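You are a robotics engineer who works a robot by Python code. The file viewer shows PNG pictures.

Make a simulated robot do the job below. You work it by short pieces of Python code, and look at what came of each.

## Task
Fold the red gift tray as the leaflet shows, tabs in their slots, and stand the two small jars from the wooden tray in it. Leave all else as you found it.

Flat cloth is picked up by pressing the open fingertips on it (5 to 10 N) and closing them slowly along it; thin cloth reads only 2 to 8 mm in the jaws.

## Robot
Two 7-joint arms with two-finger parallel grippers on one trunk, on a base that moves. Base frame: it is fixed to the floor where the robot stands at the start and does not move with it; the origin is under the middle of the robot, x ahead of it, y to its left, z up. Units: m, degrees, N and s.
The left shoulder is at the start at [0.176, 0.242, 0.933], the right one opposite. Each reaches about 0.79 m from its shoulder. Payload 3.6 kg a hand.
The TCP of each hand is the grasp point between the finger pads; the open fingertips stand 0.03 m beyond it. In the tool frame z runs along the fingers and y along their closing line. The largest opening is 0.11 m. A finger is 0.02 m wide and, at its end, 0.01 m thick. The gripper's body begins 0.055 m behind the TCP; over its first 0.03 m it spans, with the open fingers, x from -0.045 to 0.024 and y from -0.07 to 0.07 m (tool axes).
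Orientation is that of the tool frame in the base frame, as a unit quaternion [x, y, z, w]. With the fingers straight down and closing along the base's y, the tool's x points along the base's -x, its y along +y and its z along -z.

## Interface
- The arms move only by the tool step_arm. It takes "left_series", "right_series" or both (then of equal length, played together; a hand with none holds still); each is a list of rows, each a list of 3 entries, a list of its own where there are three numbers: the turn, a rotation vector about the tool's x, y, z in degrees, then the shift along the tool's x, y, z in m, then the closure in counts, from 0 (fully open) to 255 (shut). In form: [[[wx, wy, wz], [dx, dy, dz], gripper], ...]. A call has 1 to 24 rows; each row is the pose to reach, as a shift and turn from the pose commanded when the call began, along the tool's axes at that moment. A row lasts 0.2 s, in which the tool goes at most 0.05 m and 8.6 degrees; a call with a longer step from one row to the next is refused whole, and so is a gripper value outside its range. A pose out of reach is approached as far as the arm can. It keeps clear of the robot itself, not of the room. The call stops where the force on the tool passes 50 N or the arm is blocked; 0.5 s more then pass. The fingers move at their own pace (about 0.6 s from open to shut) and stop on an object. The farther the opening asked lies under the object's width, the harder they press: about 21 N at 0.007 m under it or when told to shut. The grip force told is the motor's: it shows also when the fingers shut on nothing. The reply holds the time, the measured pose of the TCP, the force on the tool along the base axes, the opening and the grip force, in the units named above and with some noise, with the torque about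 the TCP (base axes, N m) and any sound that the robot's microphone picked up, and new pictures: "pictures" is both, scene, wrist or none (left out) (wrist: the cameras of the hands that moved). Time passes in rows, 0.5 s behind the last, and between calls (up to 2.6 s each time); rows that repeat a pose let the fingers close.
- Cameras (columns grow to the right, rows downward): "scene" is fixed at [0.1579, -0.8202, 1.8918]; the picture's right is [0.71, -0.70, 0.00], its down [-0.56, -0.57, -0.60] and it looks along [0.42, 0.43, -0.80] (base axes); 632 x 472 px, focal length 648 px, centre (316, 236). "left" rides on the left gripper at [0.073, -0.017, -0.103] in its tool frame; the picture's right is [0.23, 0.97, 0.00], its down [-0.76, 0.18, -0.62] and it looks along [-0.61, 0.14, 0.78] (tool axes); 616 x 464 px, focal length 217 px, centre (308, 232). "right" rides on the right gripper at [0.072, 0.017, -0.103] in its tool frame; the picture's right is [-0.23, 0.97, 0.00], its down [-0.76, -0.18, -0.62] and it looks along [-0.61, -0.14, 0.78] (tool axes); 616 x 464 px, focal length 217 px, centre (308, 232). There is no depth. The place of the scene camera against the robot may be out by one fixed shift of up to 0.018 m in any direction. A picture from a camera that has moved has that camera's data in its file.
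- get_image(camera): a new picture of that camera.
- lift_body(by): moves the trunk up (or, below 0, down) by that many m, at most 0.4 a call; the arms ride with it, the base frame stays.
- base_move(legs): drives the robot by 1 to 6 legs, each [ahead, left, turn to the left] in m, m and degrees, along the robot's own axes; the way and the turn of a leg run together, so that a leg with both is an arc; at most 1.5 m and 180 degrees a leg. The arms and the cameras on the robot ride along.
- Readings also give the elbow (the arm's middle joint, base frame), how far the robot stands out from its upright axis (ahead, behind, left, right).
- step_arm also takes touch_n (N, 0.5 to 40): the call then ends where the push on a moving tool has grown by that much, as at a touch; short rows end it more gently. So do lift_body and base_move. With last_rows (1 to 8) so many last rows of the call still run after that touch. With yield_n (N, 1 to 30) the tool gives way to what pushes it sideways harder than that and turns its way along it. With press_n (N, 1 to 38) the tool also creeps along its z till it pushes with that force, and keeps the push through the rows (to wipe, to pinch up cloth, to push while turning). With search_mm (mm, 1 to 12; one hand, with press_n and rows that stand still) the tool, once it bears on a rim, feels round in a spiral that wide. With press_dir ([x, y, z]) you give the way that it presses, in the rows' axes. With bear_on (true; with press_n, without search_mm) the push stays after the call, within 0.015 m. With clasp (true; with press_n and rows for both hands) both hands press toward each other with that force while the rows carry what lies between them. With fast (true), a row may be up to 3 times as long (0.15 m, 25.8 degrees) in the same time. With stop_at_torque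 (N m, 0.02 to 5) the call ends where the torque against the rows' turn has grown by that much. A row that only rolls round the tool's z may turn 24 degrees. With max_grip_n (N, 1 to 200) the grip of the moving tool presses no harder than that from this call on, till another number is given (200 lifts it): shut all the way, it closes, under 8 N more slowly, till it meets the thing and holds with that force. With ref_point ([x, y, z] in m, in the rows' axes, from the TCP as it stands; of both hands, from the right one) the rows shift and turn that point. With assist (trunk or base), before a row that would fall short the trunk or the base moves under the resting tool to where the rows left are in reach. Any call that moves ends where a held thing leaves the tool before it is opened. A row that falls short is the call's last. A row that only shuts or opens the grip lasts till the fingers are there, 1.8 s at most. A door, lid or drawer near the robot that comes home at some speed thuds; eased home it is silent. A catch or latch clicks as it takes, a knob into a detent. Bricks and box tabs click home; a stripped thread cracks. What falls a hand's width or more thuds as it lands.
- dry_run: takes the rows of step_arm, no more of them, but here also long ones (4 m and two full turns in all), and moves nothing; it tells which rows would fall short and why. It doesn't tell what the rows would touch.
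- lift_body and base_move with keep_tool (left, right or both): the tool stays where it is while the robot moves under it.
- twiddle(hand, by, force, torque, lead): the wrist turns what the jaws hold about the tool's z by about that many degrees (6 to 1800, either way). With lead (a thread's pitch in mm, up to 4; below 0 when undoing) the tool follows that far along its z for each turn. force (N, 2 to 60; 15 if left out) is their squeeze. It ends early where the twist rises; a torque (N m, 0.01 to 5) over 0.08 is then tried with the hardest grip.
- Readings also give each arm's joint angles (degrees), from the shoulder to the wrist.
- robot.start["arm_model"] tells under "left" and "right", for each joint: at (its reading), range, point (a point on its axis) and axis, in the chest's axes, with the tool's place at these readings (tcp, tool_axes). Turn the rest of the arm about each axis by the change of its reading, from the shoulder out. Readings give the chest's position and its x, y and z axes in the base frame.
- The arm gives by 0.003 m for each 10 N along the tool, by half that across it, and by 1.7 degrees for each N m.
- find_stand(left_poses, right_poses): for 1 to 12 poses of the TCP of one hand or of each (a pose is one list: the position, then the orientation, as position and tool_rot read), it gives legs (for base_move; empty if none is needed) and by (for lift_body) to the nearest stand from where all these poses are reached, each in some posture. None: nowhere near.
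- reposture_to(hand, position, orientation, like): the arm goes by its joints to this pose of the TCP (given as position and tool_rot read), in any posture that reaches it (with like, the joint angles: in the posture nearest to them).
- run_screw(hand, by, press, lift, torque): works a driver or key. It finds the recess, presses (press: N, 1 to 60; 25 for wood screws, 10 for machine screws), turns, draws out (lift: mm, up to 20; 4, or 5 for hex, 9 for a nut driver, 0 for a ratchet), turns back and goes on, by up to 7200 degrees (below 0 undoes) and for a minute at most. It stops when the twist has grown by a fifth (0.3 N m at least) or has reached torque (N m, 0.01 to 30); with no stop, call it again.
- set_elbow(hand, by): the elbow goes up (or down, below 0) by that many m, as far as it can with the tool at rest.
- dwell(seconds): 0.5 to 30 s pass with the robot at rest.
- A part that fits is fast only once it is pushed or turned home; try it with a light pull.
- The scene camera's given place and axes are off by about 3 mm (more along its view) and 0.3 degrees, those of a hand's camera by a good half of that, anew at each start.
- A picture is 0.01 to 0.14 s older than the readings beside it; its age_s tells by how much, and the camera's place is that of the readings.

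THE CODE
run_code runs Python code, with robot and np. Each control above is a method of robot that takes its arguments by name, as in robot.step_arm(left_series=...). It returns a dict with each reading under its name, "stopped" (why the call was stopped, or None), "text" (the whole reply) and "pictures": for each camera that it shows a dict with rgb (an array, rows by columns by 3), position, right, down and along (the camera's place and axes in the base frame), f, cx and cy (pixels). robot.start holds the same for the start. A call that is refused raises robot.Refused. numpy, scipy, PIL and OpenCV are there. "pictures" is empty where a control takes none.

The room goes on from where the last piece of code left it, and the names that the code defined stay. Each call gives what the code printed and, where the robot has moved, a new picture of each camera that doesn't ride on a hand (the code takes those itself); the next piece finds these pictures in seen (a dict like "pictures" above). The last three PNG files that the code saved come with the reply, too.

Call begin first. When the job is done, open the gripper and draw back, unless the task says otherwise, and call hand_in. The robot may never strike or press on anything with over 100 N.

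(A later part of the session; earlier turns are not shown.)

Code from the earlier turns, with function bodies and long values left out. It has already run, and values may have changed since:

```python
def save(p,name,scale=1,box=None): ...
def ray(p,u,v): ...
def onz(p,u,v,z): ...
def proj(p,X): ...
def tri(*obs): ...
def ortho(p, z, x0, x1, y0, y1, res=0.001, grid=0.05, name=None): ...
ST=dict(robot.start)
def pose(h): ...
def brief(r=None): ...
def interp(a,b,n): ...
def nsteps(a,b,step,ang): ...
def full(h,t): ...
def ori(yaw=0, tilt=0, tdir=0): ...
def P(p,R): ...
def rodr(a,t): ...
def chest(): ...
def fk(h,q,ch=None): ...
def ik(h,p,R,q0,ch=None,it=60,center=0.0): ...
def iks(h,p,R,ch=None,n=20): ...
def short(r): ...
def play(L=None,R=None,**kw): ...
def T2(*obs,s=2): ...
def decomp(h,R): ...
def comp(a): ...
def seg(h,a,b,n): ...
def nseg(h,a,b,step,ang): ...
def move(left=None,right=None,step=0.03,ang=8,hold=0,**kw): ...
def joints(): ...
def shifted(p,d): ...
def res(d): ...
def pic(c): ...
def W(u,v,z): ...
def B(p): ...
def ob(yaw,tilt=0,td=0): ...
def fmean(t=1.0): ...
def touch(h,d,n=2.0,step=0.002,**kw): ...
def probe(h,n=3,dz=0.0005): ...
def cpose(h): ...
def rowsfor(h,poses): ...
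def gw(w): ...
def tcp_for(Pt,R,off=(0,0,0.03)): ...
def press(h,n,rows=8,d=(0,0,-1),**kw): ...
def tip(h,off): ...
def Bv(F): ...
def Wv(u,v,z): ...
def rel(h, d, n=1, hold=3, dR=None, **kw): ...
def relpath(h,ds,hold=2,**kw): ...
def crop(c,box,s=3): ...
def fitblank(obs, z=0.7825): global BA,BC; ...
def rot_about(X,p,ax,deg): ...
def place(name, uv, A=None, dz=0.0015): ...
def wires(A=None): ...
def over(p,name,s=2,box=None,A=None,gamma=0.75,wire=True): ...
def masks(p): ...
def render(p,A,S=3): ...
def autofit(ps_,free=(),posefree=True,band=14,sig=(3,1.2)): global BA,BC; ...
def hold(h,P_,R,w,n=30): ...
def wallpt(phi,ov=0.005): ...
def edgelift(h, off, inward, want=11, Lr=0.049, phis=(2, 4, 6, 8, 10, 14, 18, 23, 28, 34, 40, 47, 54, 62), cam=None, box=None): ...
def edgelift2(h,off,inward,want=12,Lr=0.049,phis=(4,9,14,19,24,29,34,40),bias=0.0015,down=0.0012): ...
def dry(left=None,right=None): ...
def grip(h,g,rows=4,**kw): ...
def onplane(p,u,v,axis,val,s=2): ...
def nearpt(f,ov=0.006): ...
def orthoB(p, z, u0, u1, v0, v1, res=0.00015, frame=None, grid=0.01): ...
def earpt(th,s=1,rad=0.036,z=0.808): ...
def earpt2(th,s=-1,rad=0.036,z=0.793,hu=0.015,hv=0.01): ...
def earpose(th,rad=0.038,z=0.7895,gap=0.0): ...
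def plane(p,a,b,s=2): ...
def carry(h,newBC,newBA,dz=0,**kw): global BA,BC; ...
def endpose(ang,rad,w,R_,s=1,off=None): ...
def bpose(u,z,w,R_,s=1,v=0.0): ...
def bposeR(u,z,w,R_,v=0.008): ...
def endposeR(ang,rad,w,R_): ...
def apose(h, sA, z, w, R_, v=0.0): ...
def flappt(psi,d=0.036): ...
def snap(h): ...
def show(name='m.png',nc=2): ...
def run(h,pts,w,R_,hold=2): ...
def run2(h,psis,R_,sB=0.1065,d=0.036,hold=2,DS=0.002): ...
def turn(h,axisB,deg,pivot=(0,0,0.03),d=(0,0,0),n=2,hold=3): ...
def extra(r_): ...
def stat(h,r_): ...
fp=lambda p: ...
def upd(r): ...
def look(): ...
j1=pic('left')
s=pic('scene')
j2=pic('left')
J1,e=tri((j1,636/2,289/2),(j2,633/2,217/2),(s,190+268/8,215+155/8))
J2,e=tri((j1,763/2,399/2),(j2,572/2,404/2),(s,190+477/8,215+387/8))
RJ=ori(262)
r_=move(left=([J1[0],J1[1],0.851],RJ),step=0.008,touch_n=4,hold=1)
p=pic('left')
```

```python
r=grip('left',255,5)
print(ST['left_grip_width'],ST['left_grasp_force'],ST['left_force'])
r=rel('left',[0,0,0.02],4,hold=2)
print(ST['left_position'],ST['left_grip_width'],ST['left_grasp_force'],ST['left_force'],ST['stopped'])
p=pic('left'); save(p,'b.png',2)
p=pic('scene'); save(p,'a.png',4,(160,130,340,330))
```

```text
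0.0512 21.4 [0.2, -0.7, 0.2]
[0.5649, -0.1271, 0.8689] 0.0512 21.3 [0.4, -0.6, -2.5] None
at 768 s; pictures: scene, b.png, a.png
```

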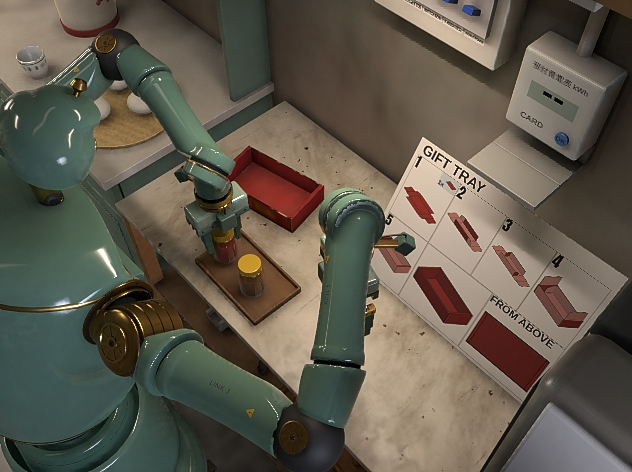

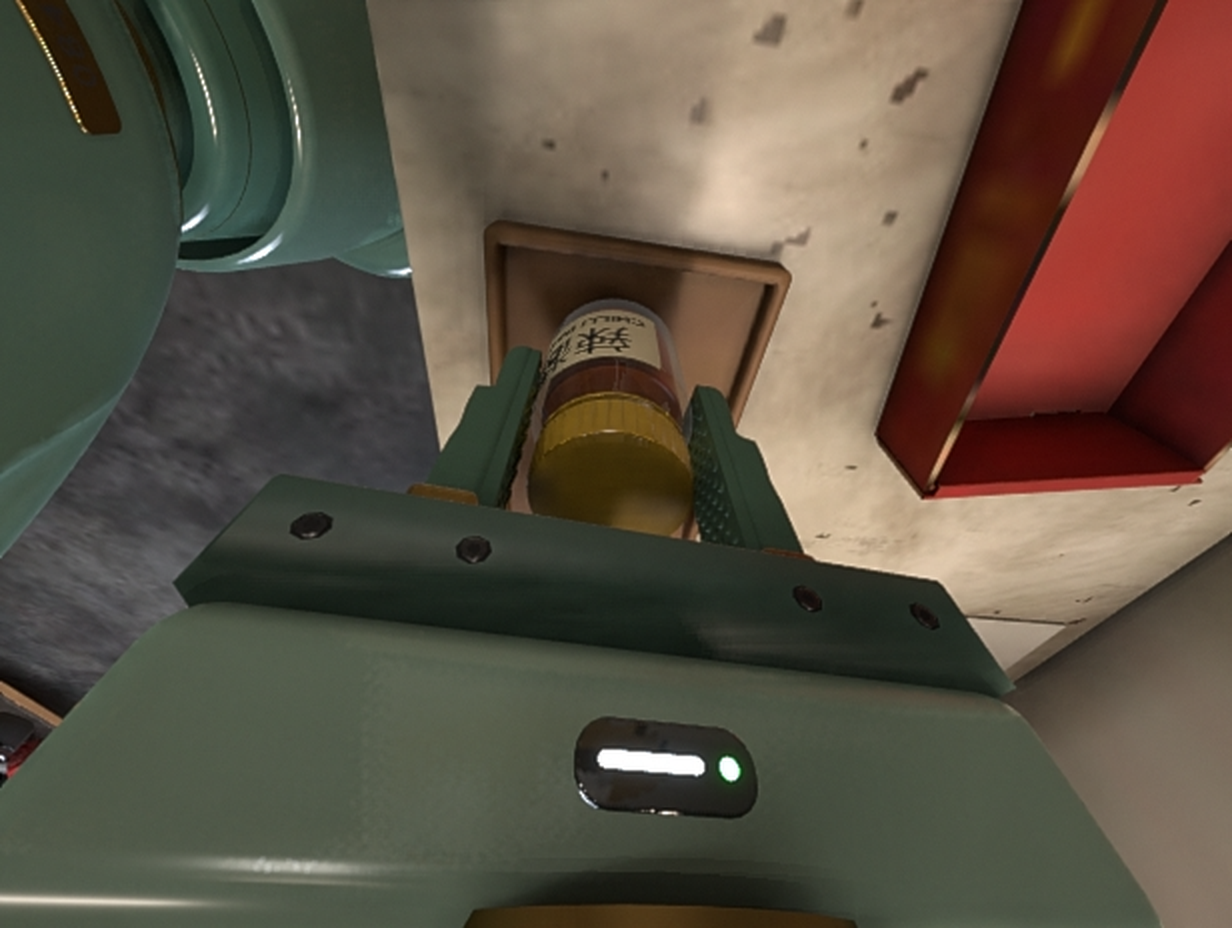

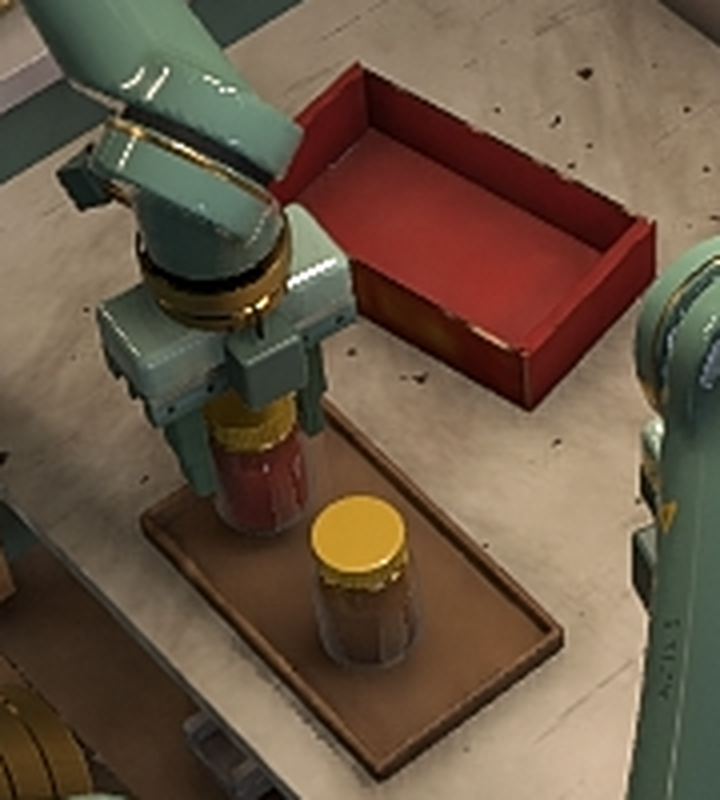

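```python
r=move(left=([0.565,-0.1275,0.935],ori(262),255),step=0.015)
print(ST['left_position'],ST['left_grip_width'],ST['left_joint angles'],ST['left_elbow'],ST['stopped'])
P1=W(0.042,0,0.935); print(P1)
r=move(left=(P1,ori(270),255),step=0.02,hold=2)
print(ST['left_position'],ST['left_grip_width'],ST['left_joint angles'],ST['left_elbow'],ST['left_force'],ST['stopped'])
p=pic('left'); save(p,'b.png',2)
p=pic('scene'); save(p,'a.png',4,(160,100,340,300))
```

```text
[0.5659, -0.1266, 0.9362] 0.0512 [139.4, -0.7, -96.8, 100.0, -89.4, 94.1, 149.5] [0.5677, 0.1607, 1.168] None
[ 0.737  -0.0178  0.935 ]
[0.736, -0.0187, 0.9333] 0.0512 [136.5, 10.9, -109.2, 80.1, -92.1, 98.7, 122.5] [0.5783, 0.2242, 1.1472] [0.6, -1.0, -2.9] None
at 773 s; pictures: scene, b.png, a.png
```

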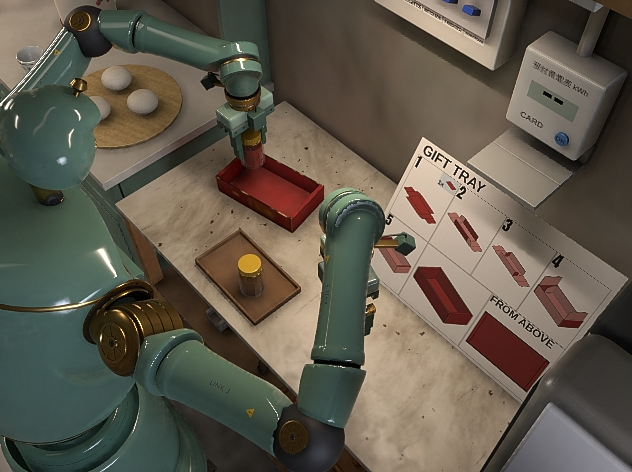

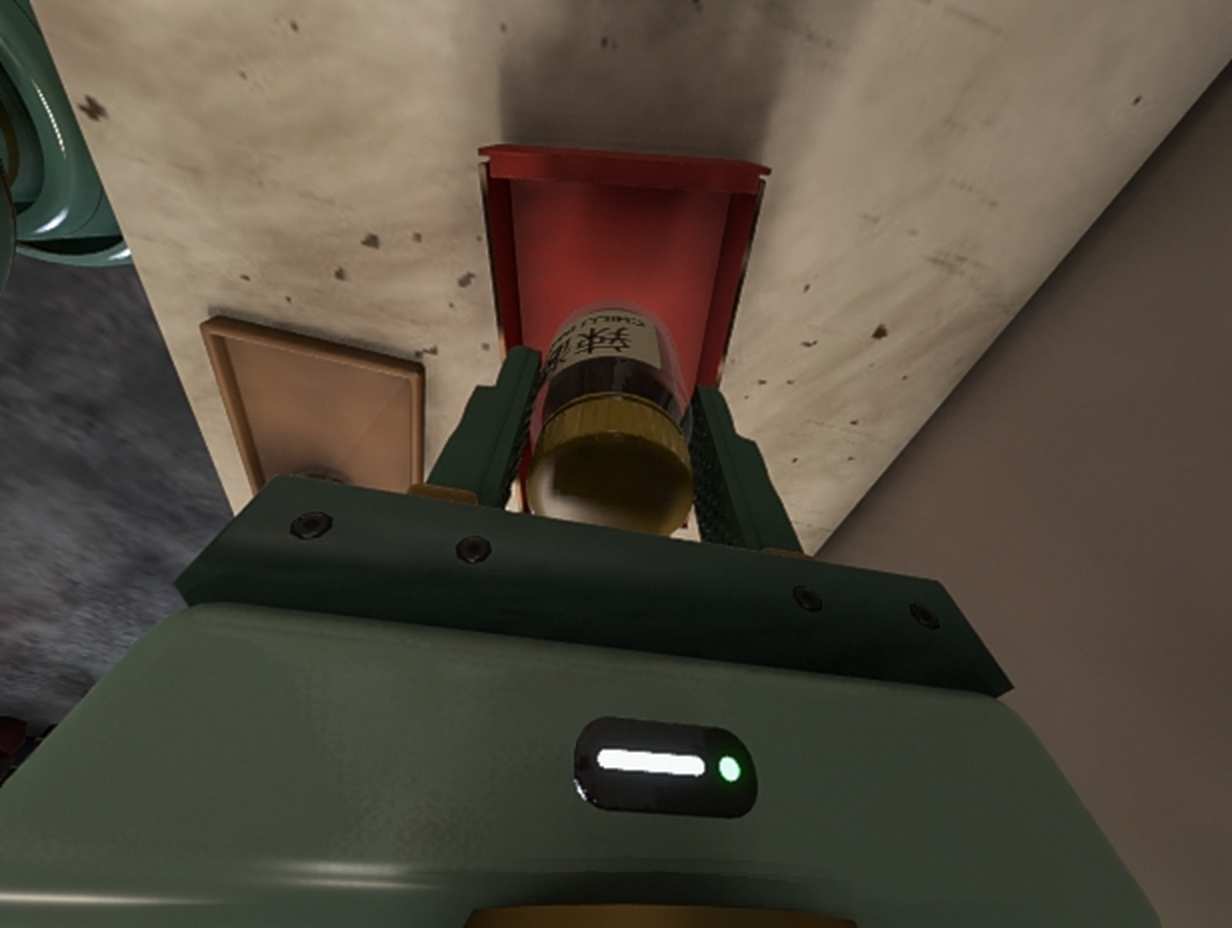

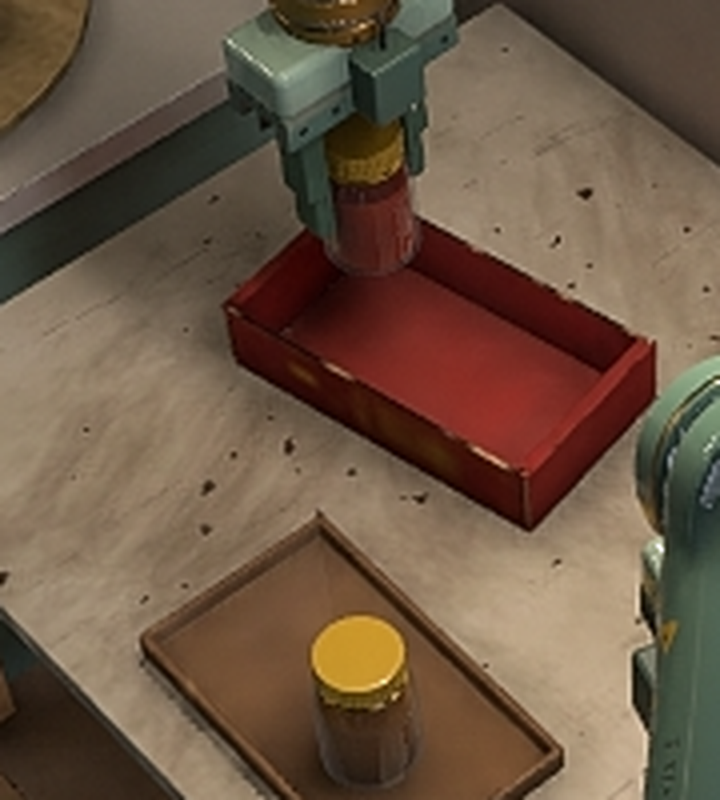

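```python
r=move(left=(W(0.042,0,0.90),ori(279),255),step=0.012)
r=move(left=(W(0.042,0,0.858),ori(279),255),step=0.01,touch_n=4)
print(ST['left_position'],B(np.array(ST['left_position'])),ST['left_force'],ST['stopped'])
p=pic('left'); save(p,'b.png',2)
p=pic('scene'); save(p,'a.png',4,(160,100,340,300))
```

```text
[0.7352, -0.0164, 0.8572] [ 0.0437 -0.0015  0.8572] [-0.1, 0.3, -2.6] None
at 776 s; pictures: scene, b.png, a.png
```

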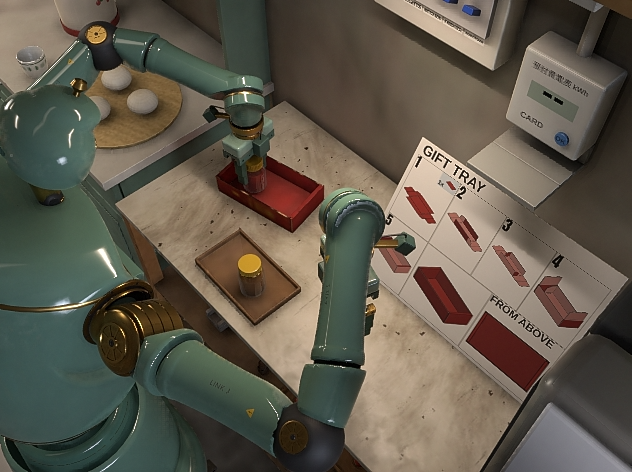

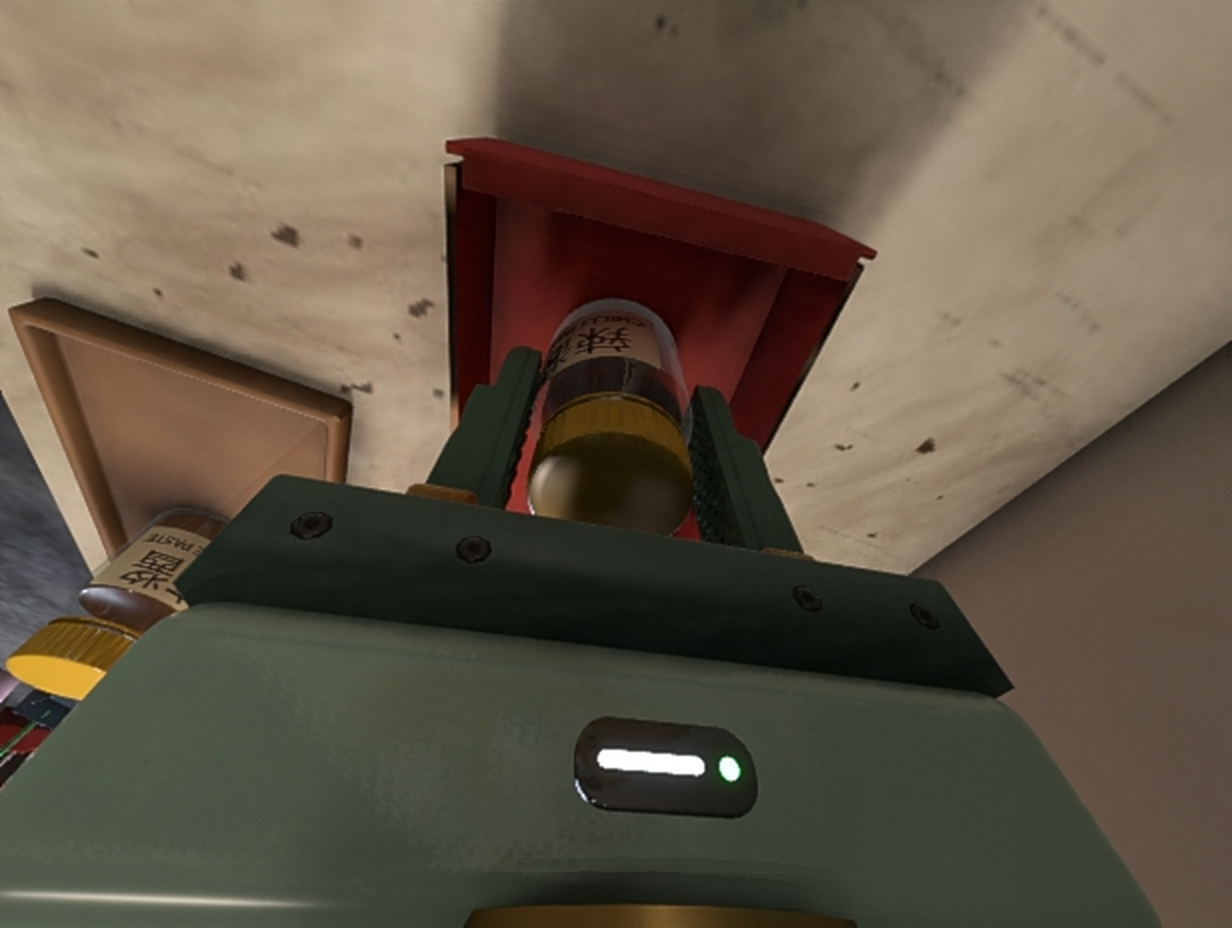

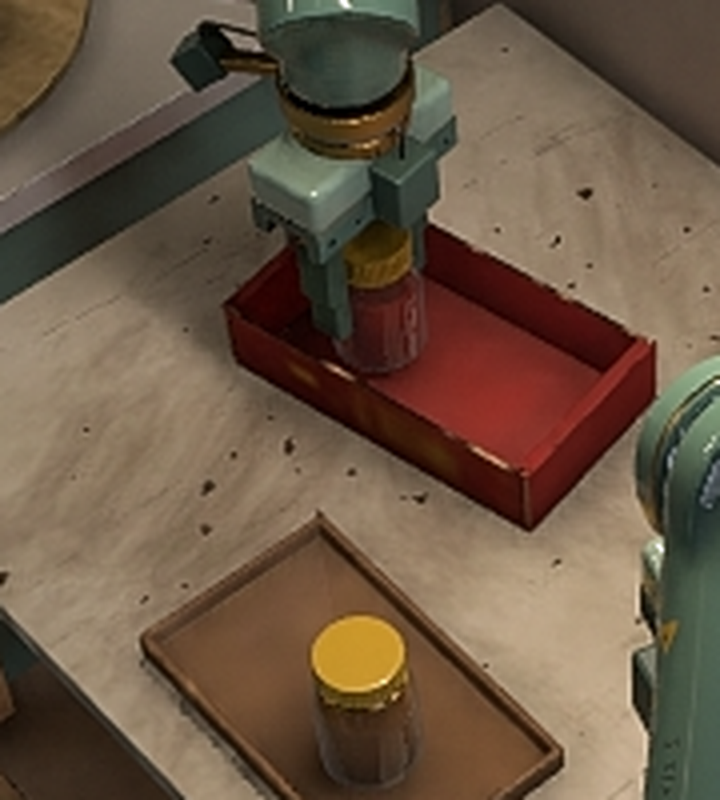

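```python
c=ST['left_position']
r=move(left=([c[0],c[1],0.840],ori(279),255),step=0.0012,touch_n=2.5)
print(ST['left_position'],ST['left_force'],ST['stopped'])
r=robot.dwell(seconds=0.6); upd(r); print(ST['left_position'],ST['left_force'],ST['left_wrist_torque'])
```

```text
[0.7359, -0.0173, 0.8461] [-0.7, 0.3, -1.5] stopped in row 11 (left hand): the force on the tool changed by as much as was asked; the commanded pose now lies on the row's line, as far along as the tool got
[0.7357, -0.0168, 0.8462] [0.3, -0.6, -0.7] [0.03, 0.03, 0.01]
at 779 s; pictures: scene
```

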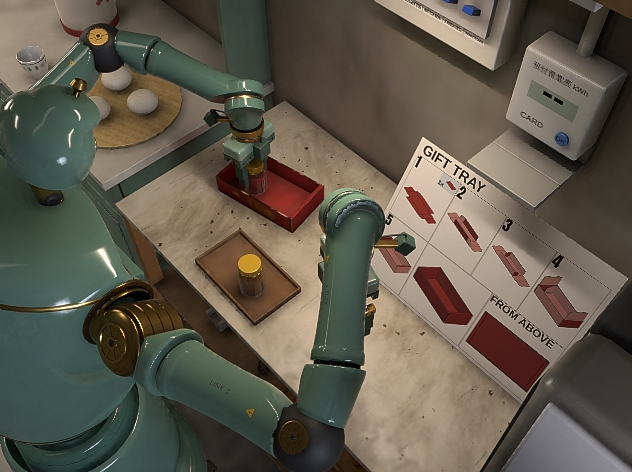

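```python
r=rel('left',[0,0,-0.0004],1,hold=2); print(ST['left_position'],ST['left_force'])
r=grip('left',gw(0.066),4)
print(ST['left_position'],ST['left_grip_width'],ST['left_grasp_force'],ST['left_force'])
p=pic('left'); save(p,'b.png',2)
```

```text
[0.7357, -0.0168, 0.8462] [0.1, -0.3, -2.3]
[0.7354, -0.0172, 0.846] 0.0663 0.1 [-0.8, 0.8, -0.6]
at 781 s; pictures: scene, b.png
```

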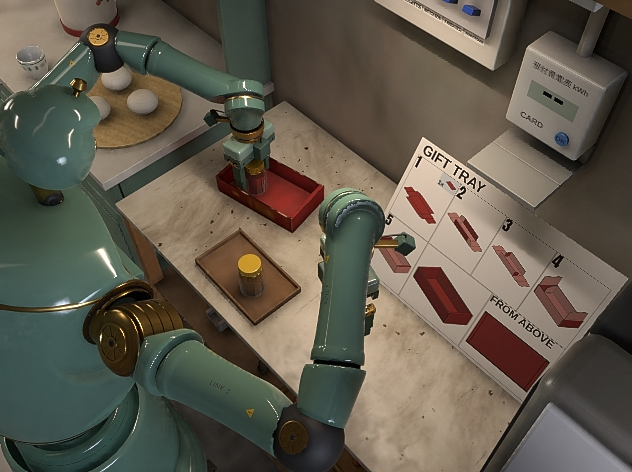

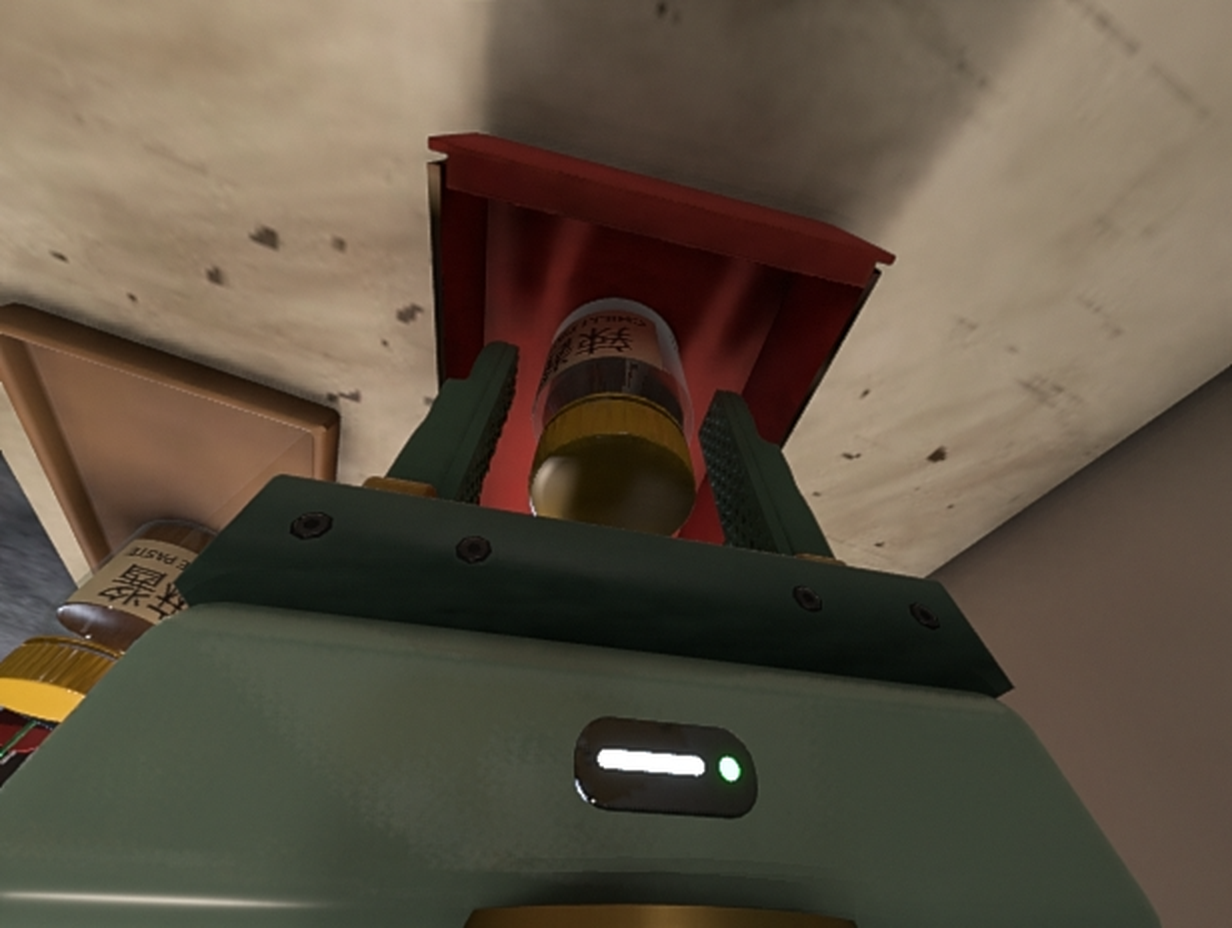

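```python
c=ST['left_position']
r=move(left=([c[0],c[1],0.945],ori(279),gw(0.066)),step=0.012)
print(ST['left_position'],ST['left_force'],ST['stopped'],ST['left_joint angles'])
r=move(left=([J2[0],J2[1],0.935],ori(279),gw(0.085)),step=0.025,hold=2)
print(ST['left_position'],ST['left_force'],ST['stopped'],ST['left_joint angles'],ST['left_elbow'])
p=pic('left'); save(p,'b.png',2)
import cv2
def circ(c,rad,z,n=24): return [np.array([c[0]+rad*np.cos(a),c[1]+rad*np.sin(a),z]) for a in np.linspace(0,2*np.pi,n)]
img=cv2.resize(np.ascontiguousarray(p['rgb']),None,fx=3,fy=3,interpolation=cv2.INTER_CUBIC)
for q in circ(J2,0.022,0.871)+circ(J2,0.026,0.785):
    u=np.array(proj(p,q)).ravel()[:2]; cv2.circle(img,(int((u[0]+.5)*3),int((u[1]+.5)*3)),2,(0,255,255),-1)
from PIL import Image
Image.fromarray(img[300:1000,550:1300]).save('c.png')
```

```text
[0.7375, -0.0179, 0.9442] [0.0, -0.5, -0.4] None [137.2, 10.7, -108.6, 78.8, -92.0, 100.9, 129.6]
[0.5567, -0.2152, 0.9354] [0.2, 0.7, 0.8] None [138.5, -17.4, -95.5, 80.4, -89.7, 98.1, 163.1] [0.55, 0.0738, 1.1546]
at 786 s; pictures: scene, b.png, c.png
```

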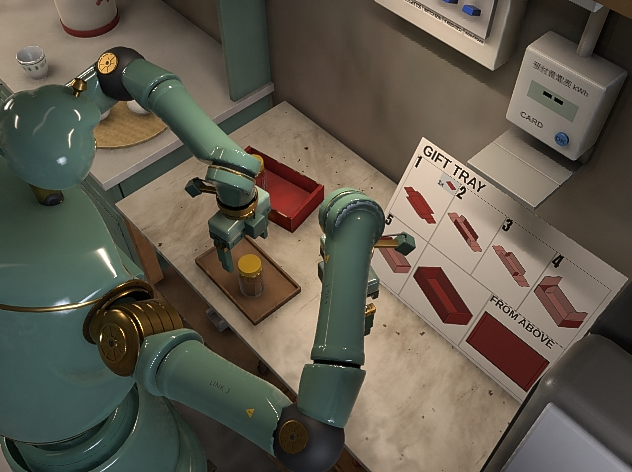

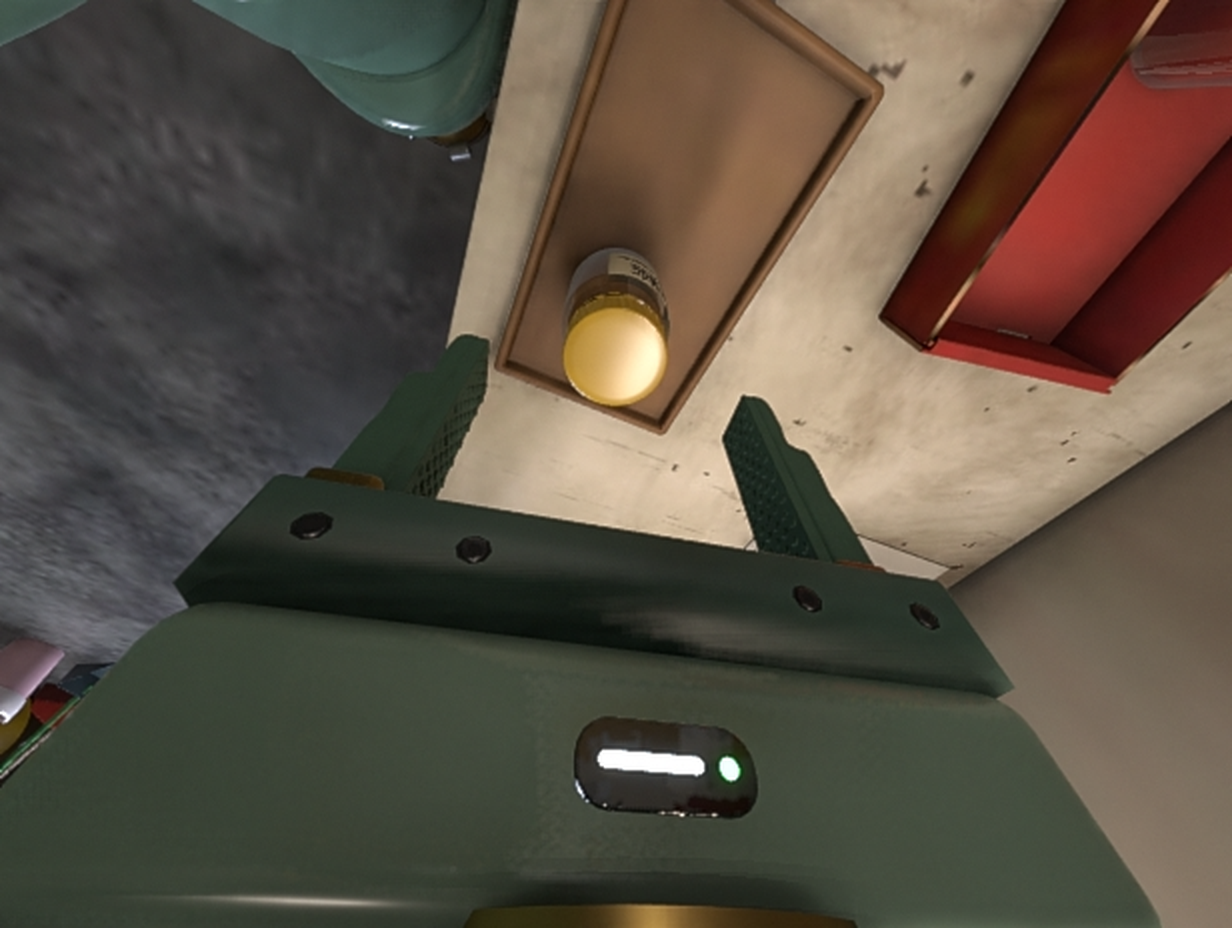

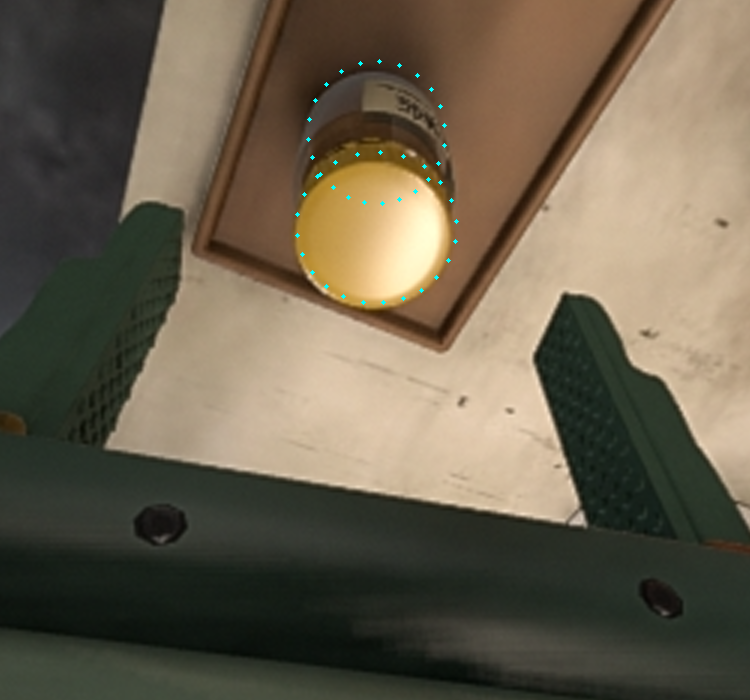

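```python
J2b=np.array([J2[0]-0.0003,J2[1]-0.0015])
r=move(left=([J2b[0],J2b[1],0.92],ori(258),gw(0.085)),step=0.012)
r=move(left=([J2b[0],J2b[1],0.849],ori(258),gw(0.085)),step=0.01,touch_n=4)
print(ST['left_position'],ST['left_force'],ST['stopped'],ST['left_joint angles'],ST['left_elbow'])
p=pic('left'); save(p,'b.png',2)
p=pic('scene'); save(p,'a.png',4,(160,130,340,330))
```

```text
[0.5573, -0.2174, 0.8478] [-0.3, 0.5, -0.4] None [129.2, -18.9, -102.1, 84.0, -94.5, 88.4, 150.2] [0.5705, 0.0665, 1.1094]
at 790 s; pictures: scene, b.png, a.png
```

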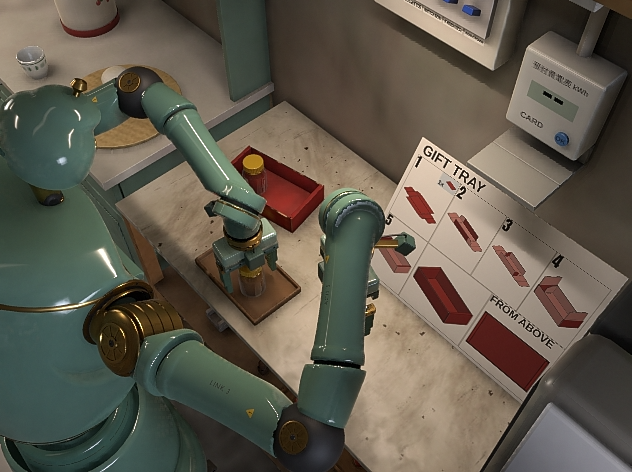

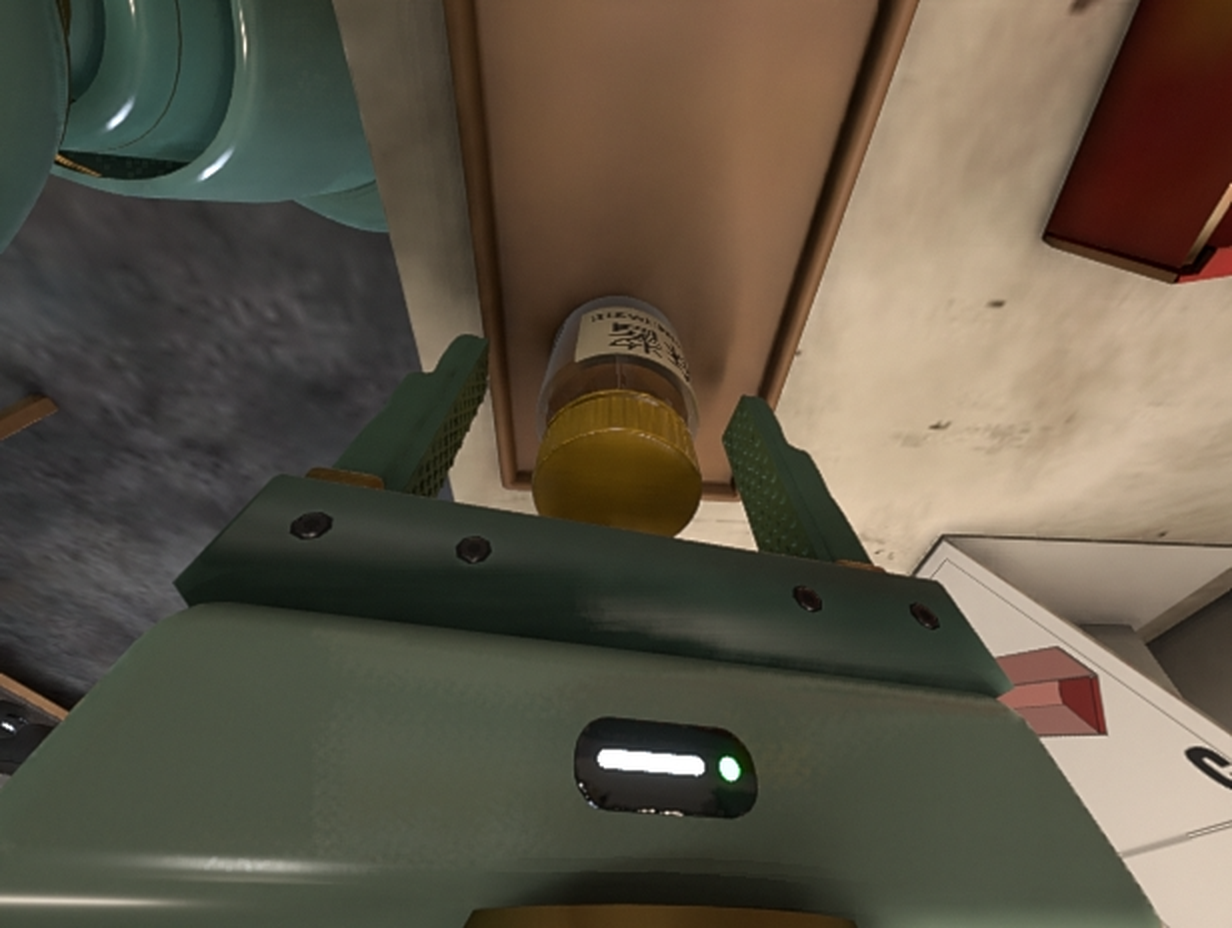

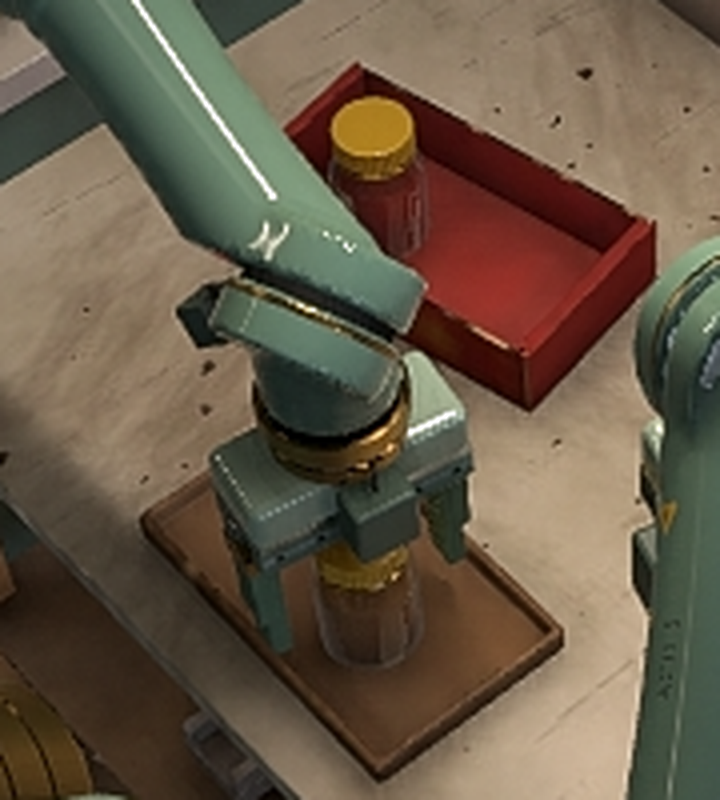

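```python
r=grip('left',255,5)
print(ST['left_position'],ST['left_grip_width'],ST['left_grasp_force'],ST['left_force'])
zg=ST['left_position'][2]
r=rel('left',[0,0,0.02],4,hold=1)
print(ST['left_position'],ST['left_grip_width'],ST['left_grasp_force'],ST['left_force'],ST['stopped'])
assert 0.046<ST['left_grip_width']<0.055
r=move(left=([J2b[0],J2b[1],0.935],ori(258),255),step=0.015)
r=move(left=(W(-0.042,0,0.935),ori(279),255),step=0.018,hold=2)
print(ST['left_position'],B(np.array(ST['left_position'])),ST['left_grip_width'],ST['left_joint angles'],ST['left_elbow'],ST['left_force'],ST['stopped'])
p=pic('left'); save(p,'b.png',2)
p=pic('scene'); save(p,'a.png',4,(180,100,360,300))
```

```text
[0.5569, -0.2177, 0.8491] 0.0514 20.8 [0.1, 0.0, 2.3]
[0.5571, -0.2171, 0.8687] 0.0514 21.1 [0.3, 0.5, -1.6] None
[0.7509, -0.1023, 0.9337] [-0.0436 -0.001   0.9337] 0.0514 [133.4, -5.8, -108.9, 59.0, -90.9, 103.2, 125.9] [0.5839, 0.1331, 1.1305] [-0.7, 0.2, -2.3] None
at 797 s; pictures: scene, b.png, a.png
```

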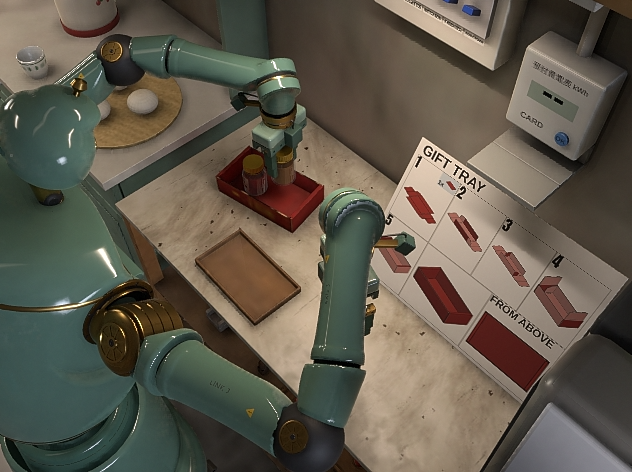

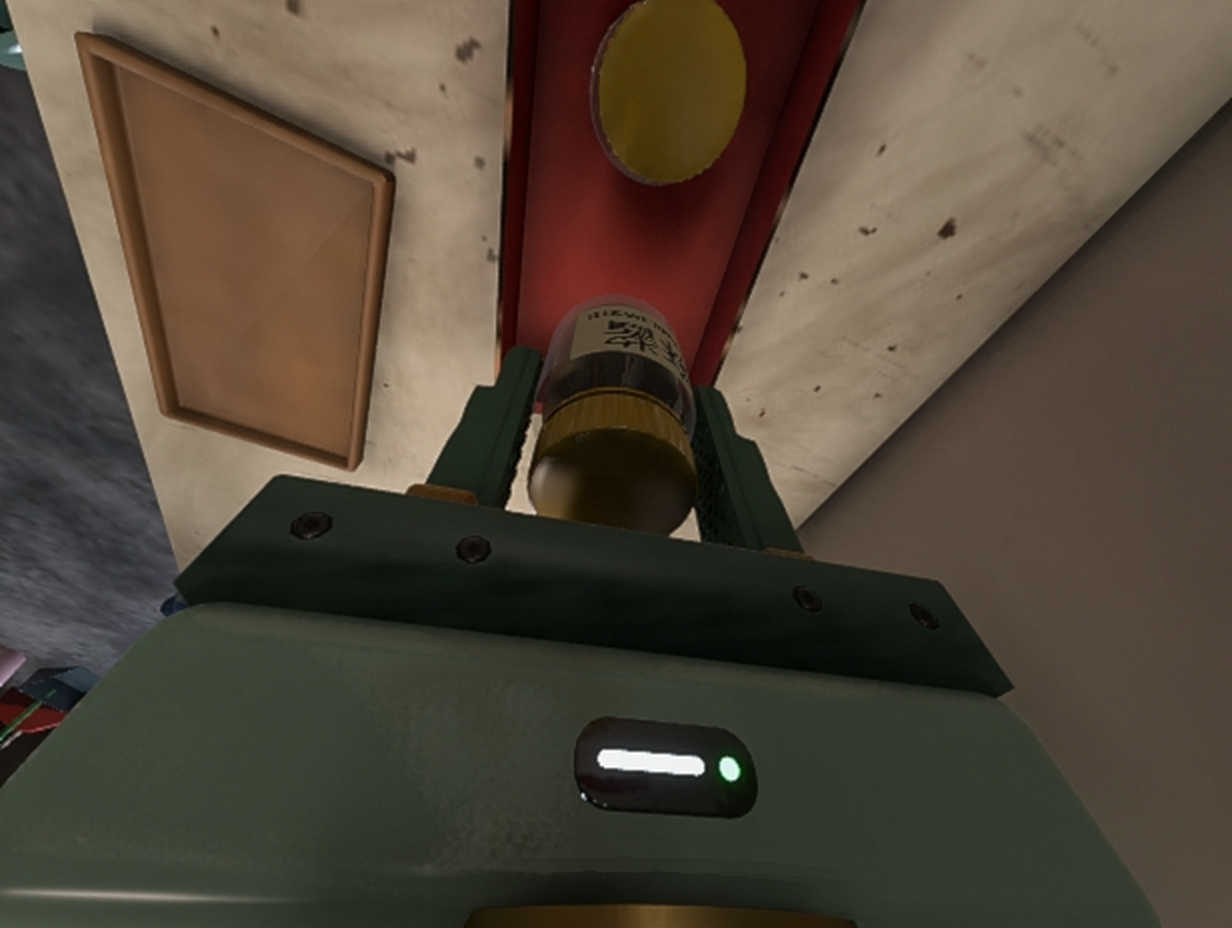

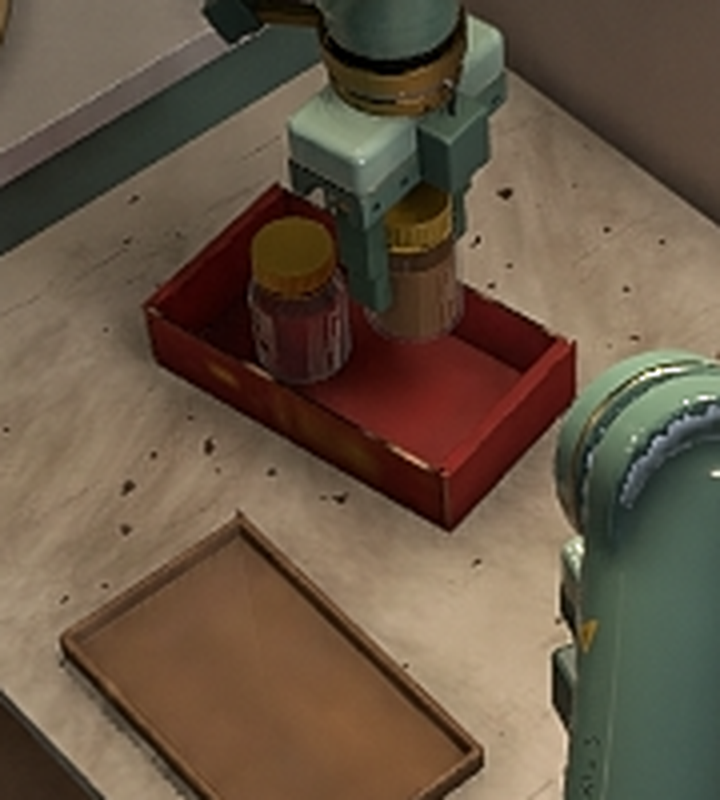

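```python
r=move(left=(W(-0.042,0,0.857),ori(279),255),step=0.01,touch_n=4)
print(ST['left_position'],B(np.array(ST['left_position'])),ST['left_force'],ST['stopped'])
assert ST['stopped'] is None
c=ST['left_position']
r=move(left=([c[0],c[1],0.840],ori(279),255),step=0.0012,touch_n=3)
print(ST['left_position'],ST['left_force'],ST['stopped'])
r=robot.dwell(seconds=0.6); upd(r); print(ST['left_position'],ST['left_force'],ST['left_wrist_torque'])
p=pic('left'); save(p,'b.png',2)
p=pic('scene'); save(p,'a.png',4,(180,100,360,300))
```

```text
[0.7523, -0.1001, 0.8564] [-0.0417  0.0008  0.8564] [0.6, -0.4, -2.7] None
[0.7516, -0.0996, 0.8469] [0.7, 0.1, -0.8] stopped in row 11 (left hand): the force on the tool changed by as much as was asked; the commanded pose now lies on the row's line, as far along as the tool got
[0.7516, -0.0996, 0.8469] [0.6, 0.0, -1.0] [-0.03, 0.02, -0.01]
at 804 s; pictures: scene, b.png, a.png
```

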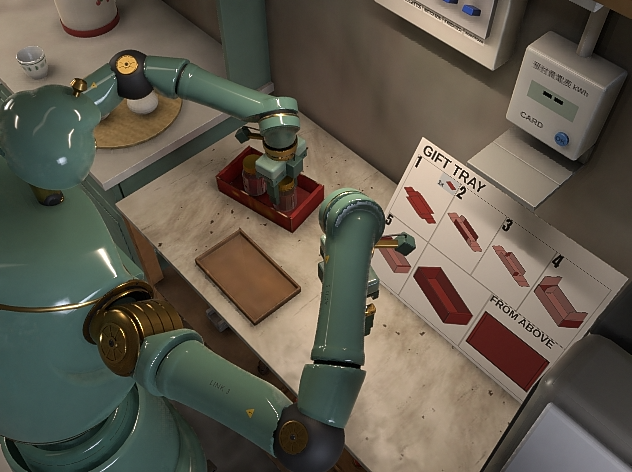

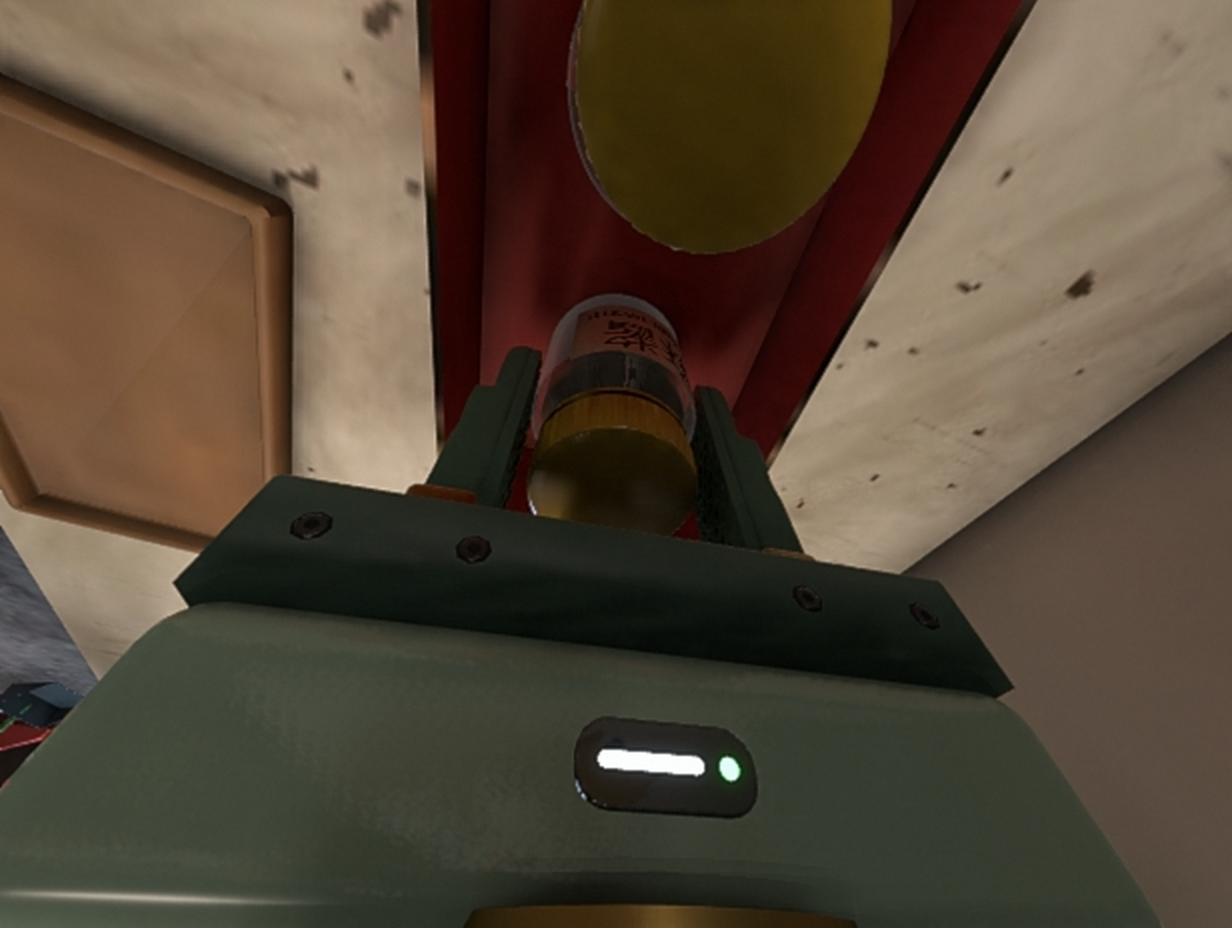

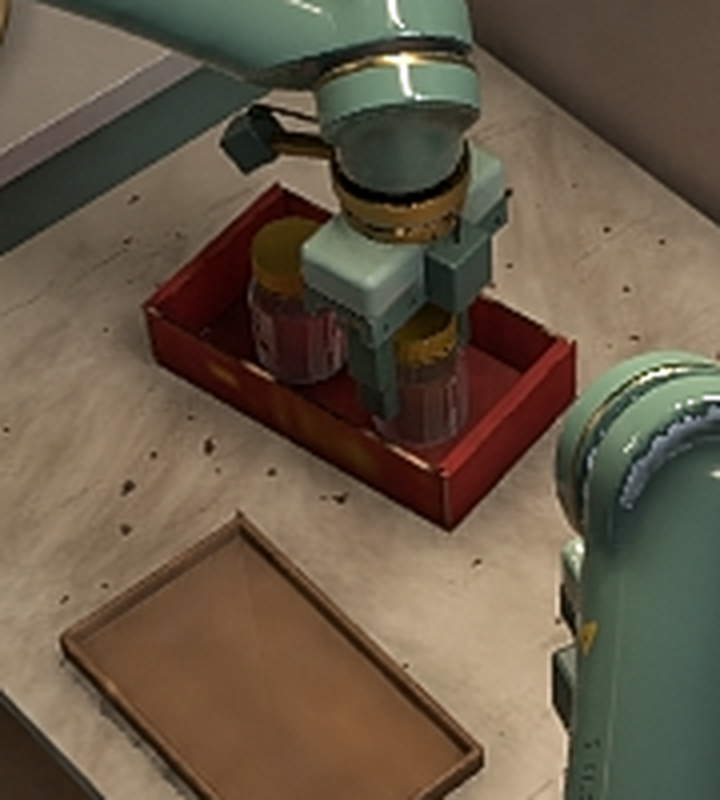

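```python
r=grip('left',gw(0.066),4)
print(ST['left_position'],ST['left_grip_width'],ST['left_grasp_force'],ST['left_force'])
c=ST['left_position']
r=move(left=([c[0],c[1],0.95],ori(279),gw(0.066)),step=0.012)
print(ST['left_position'],ST['left_force'],ST['stopped'])
r=move(left=(W(-0.07,0,1.0),ori(279),0),step=0.02,hold=2)
print(ST['left_position'],ST['left_force'],ST['stopped'],ST['left_elbow'])
p=pic('left'); save(p,'b.png',2)
p=pic('scene'); save(p,'a.png',5,(190,120,350,260))
```

```text
[0.7516, -0.0986, 0.8462] 0.0662 0.1 [0.6, 0.7, -0.3]
[0.7495, -0.1004, 0.9506] [-0.7, -0.9, 0.4] None
[0.7593, -0.1271, 0.9983] [-0.2, 0.0, 0.0] None [0.5545, 0.0759, 1.1447]
at 809 s; pictures: scene, b.png, a.png
```

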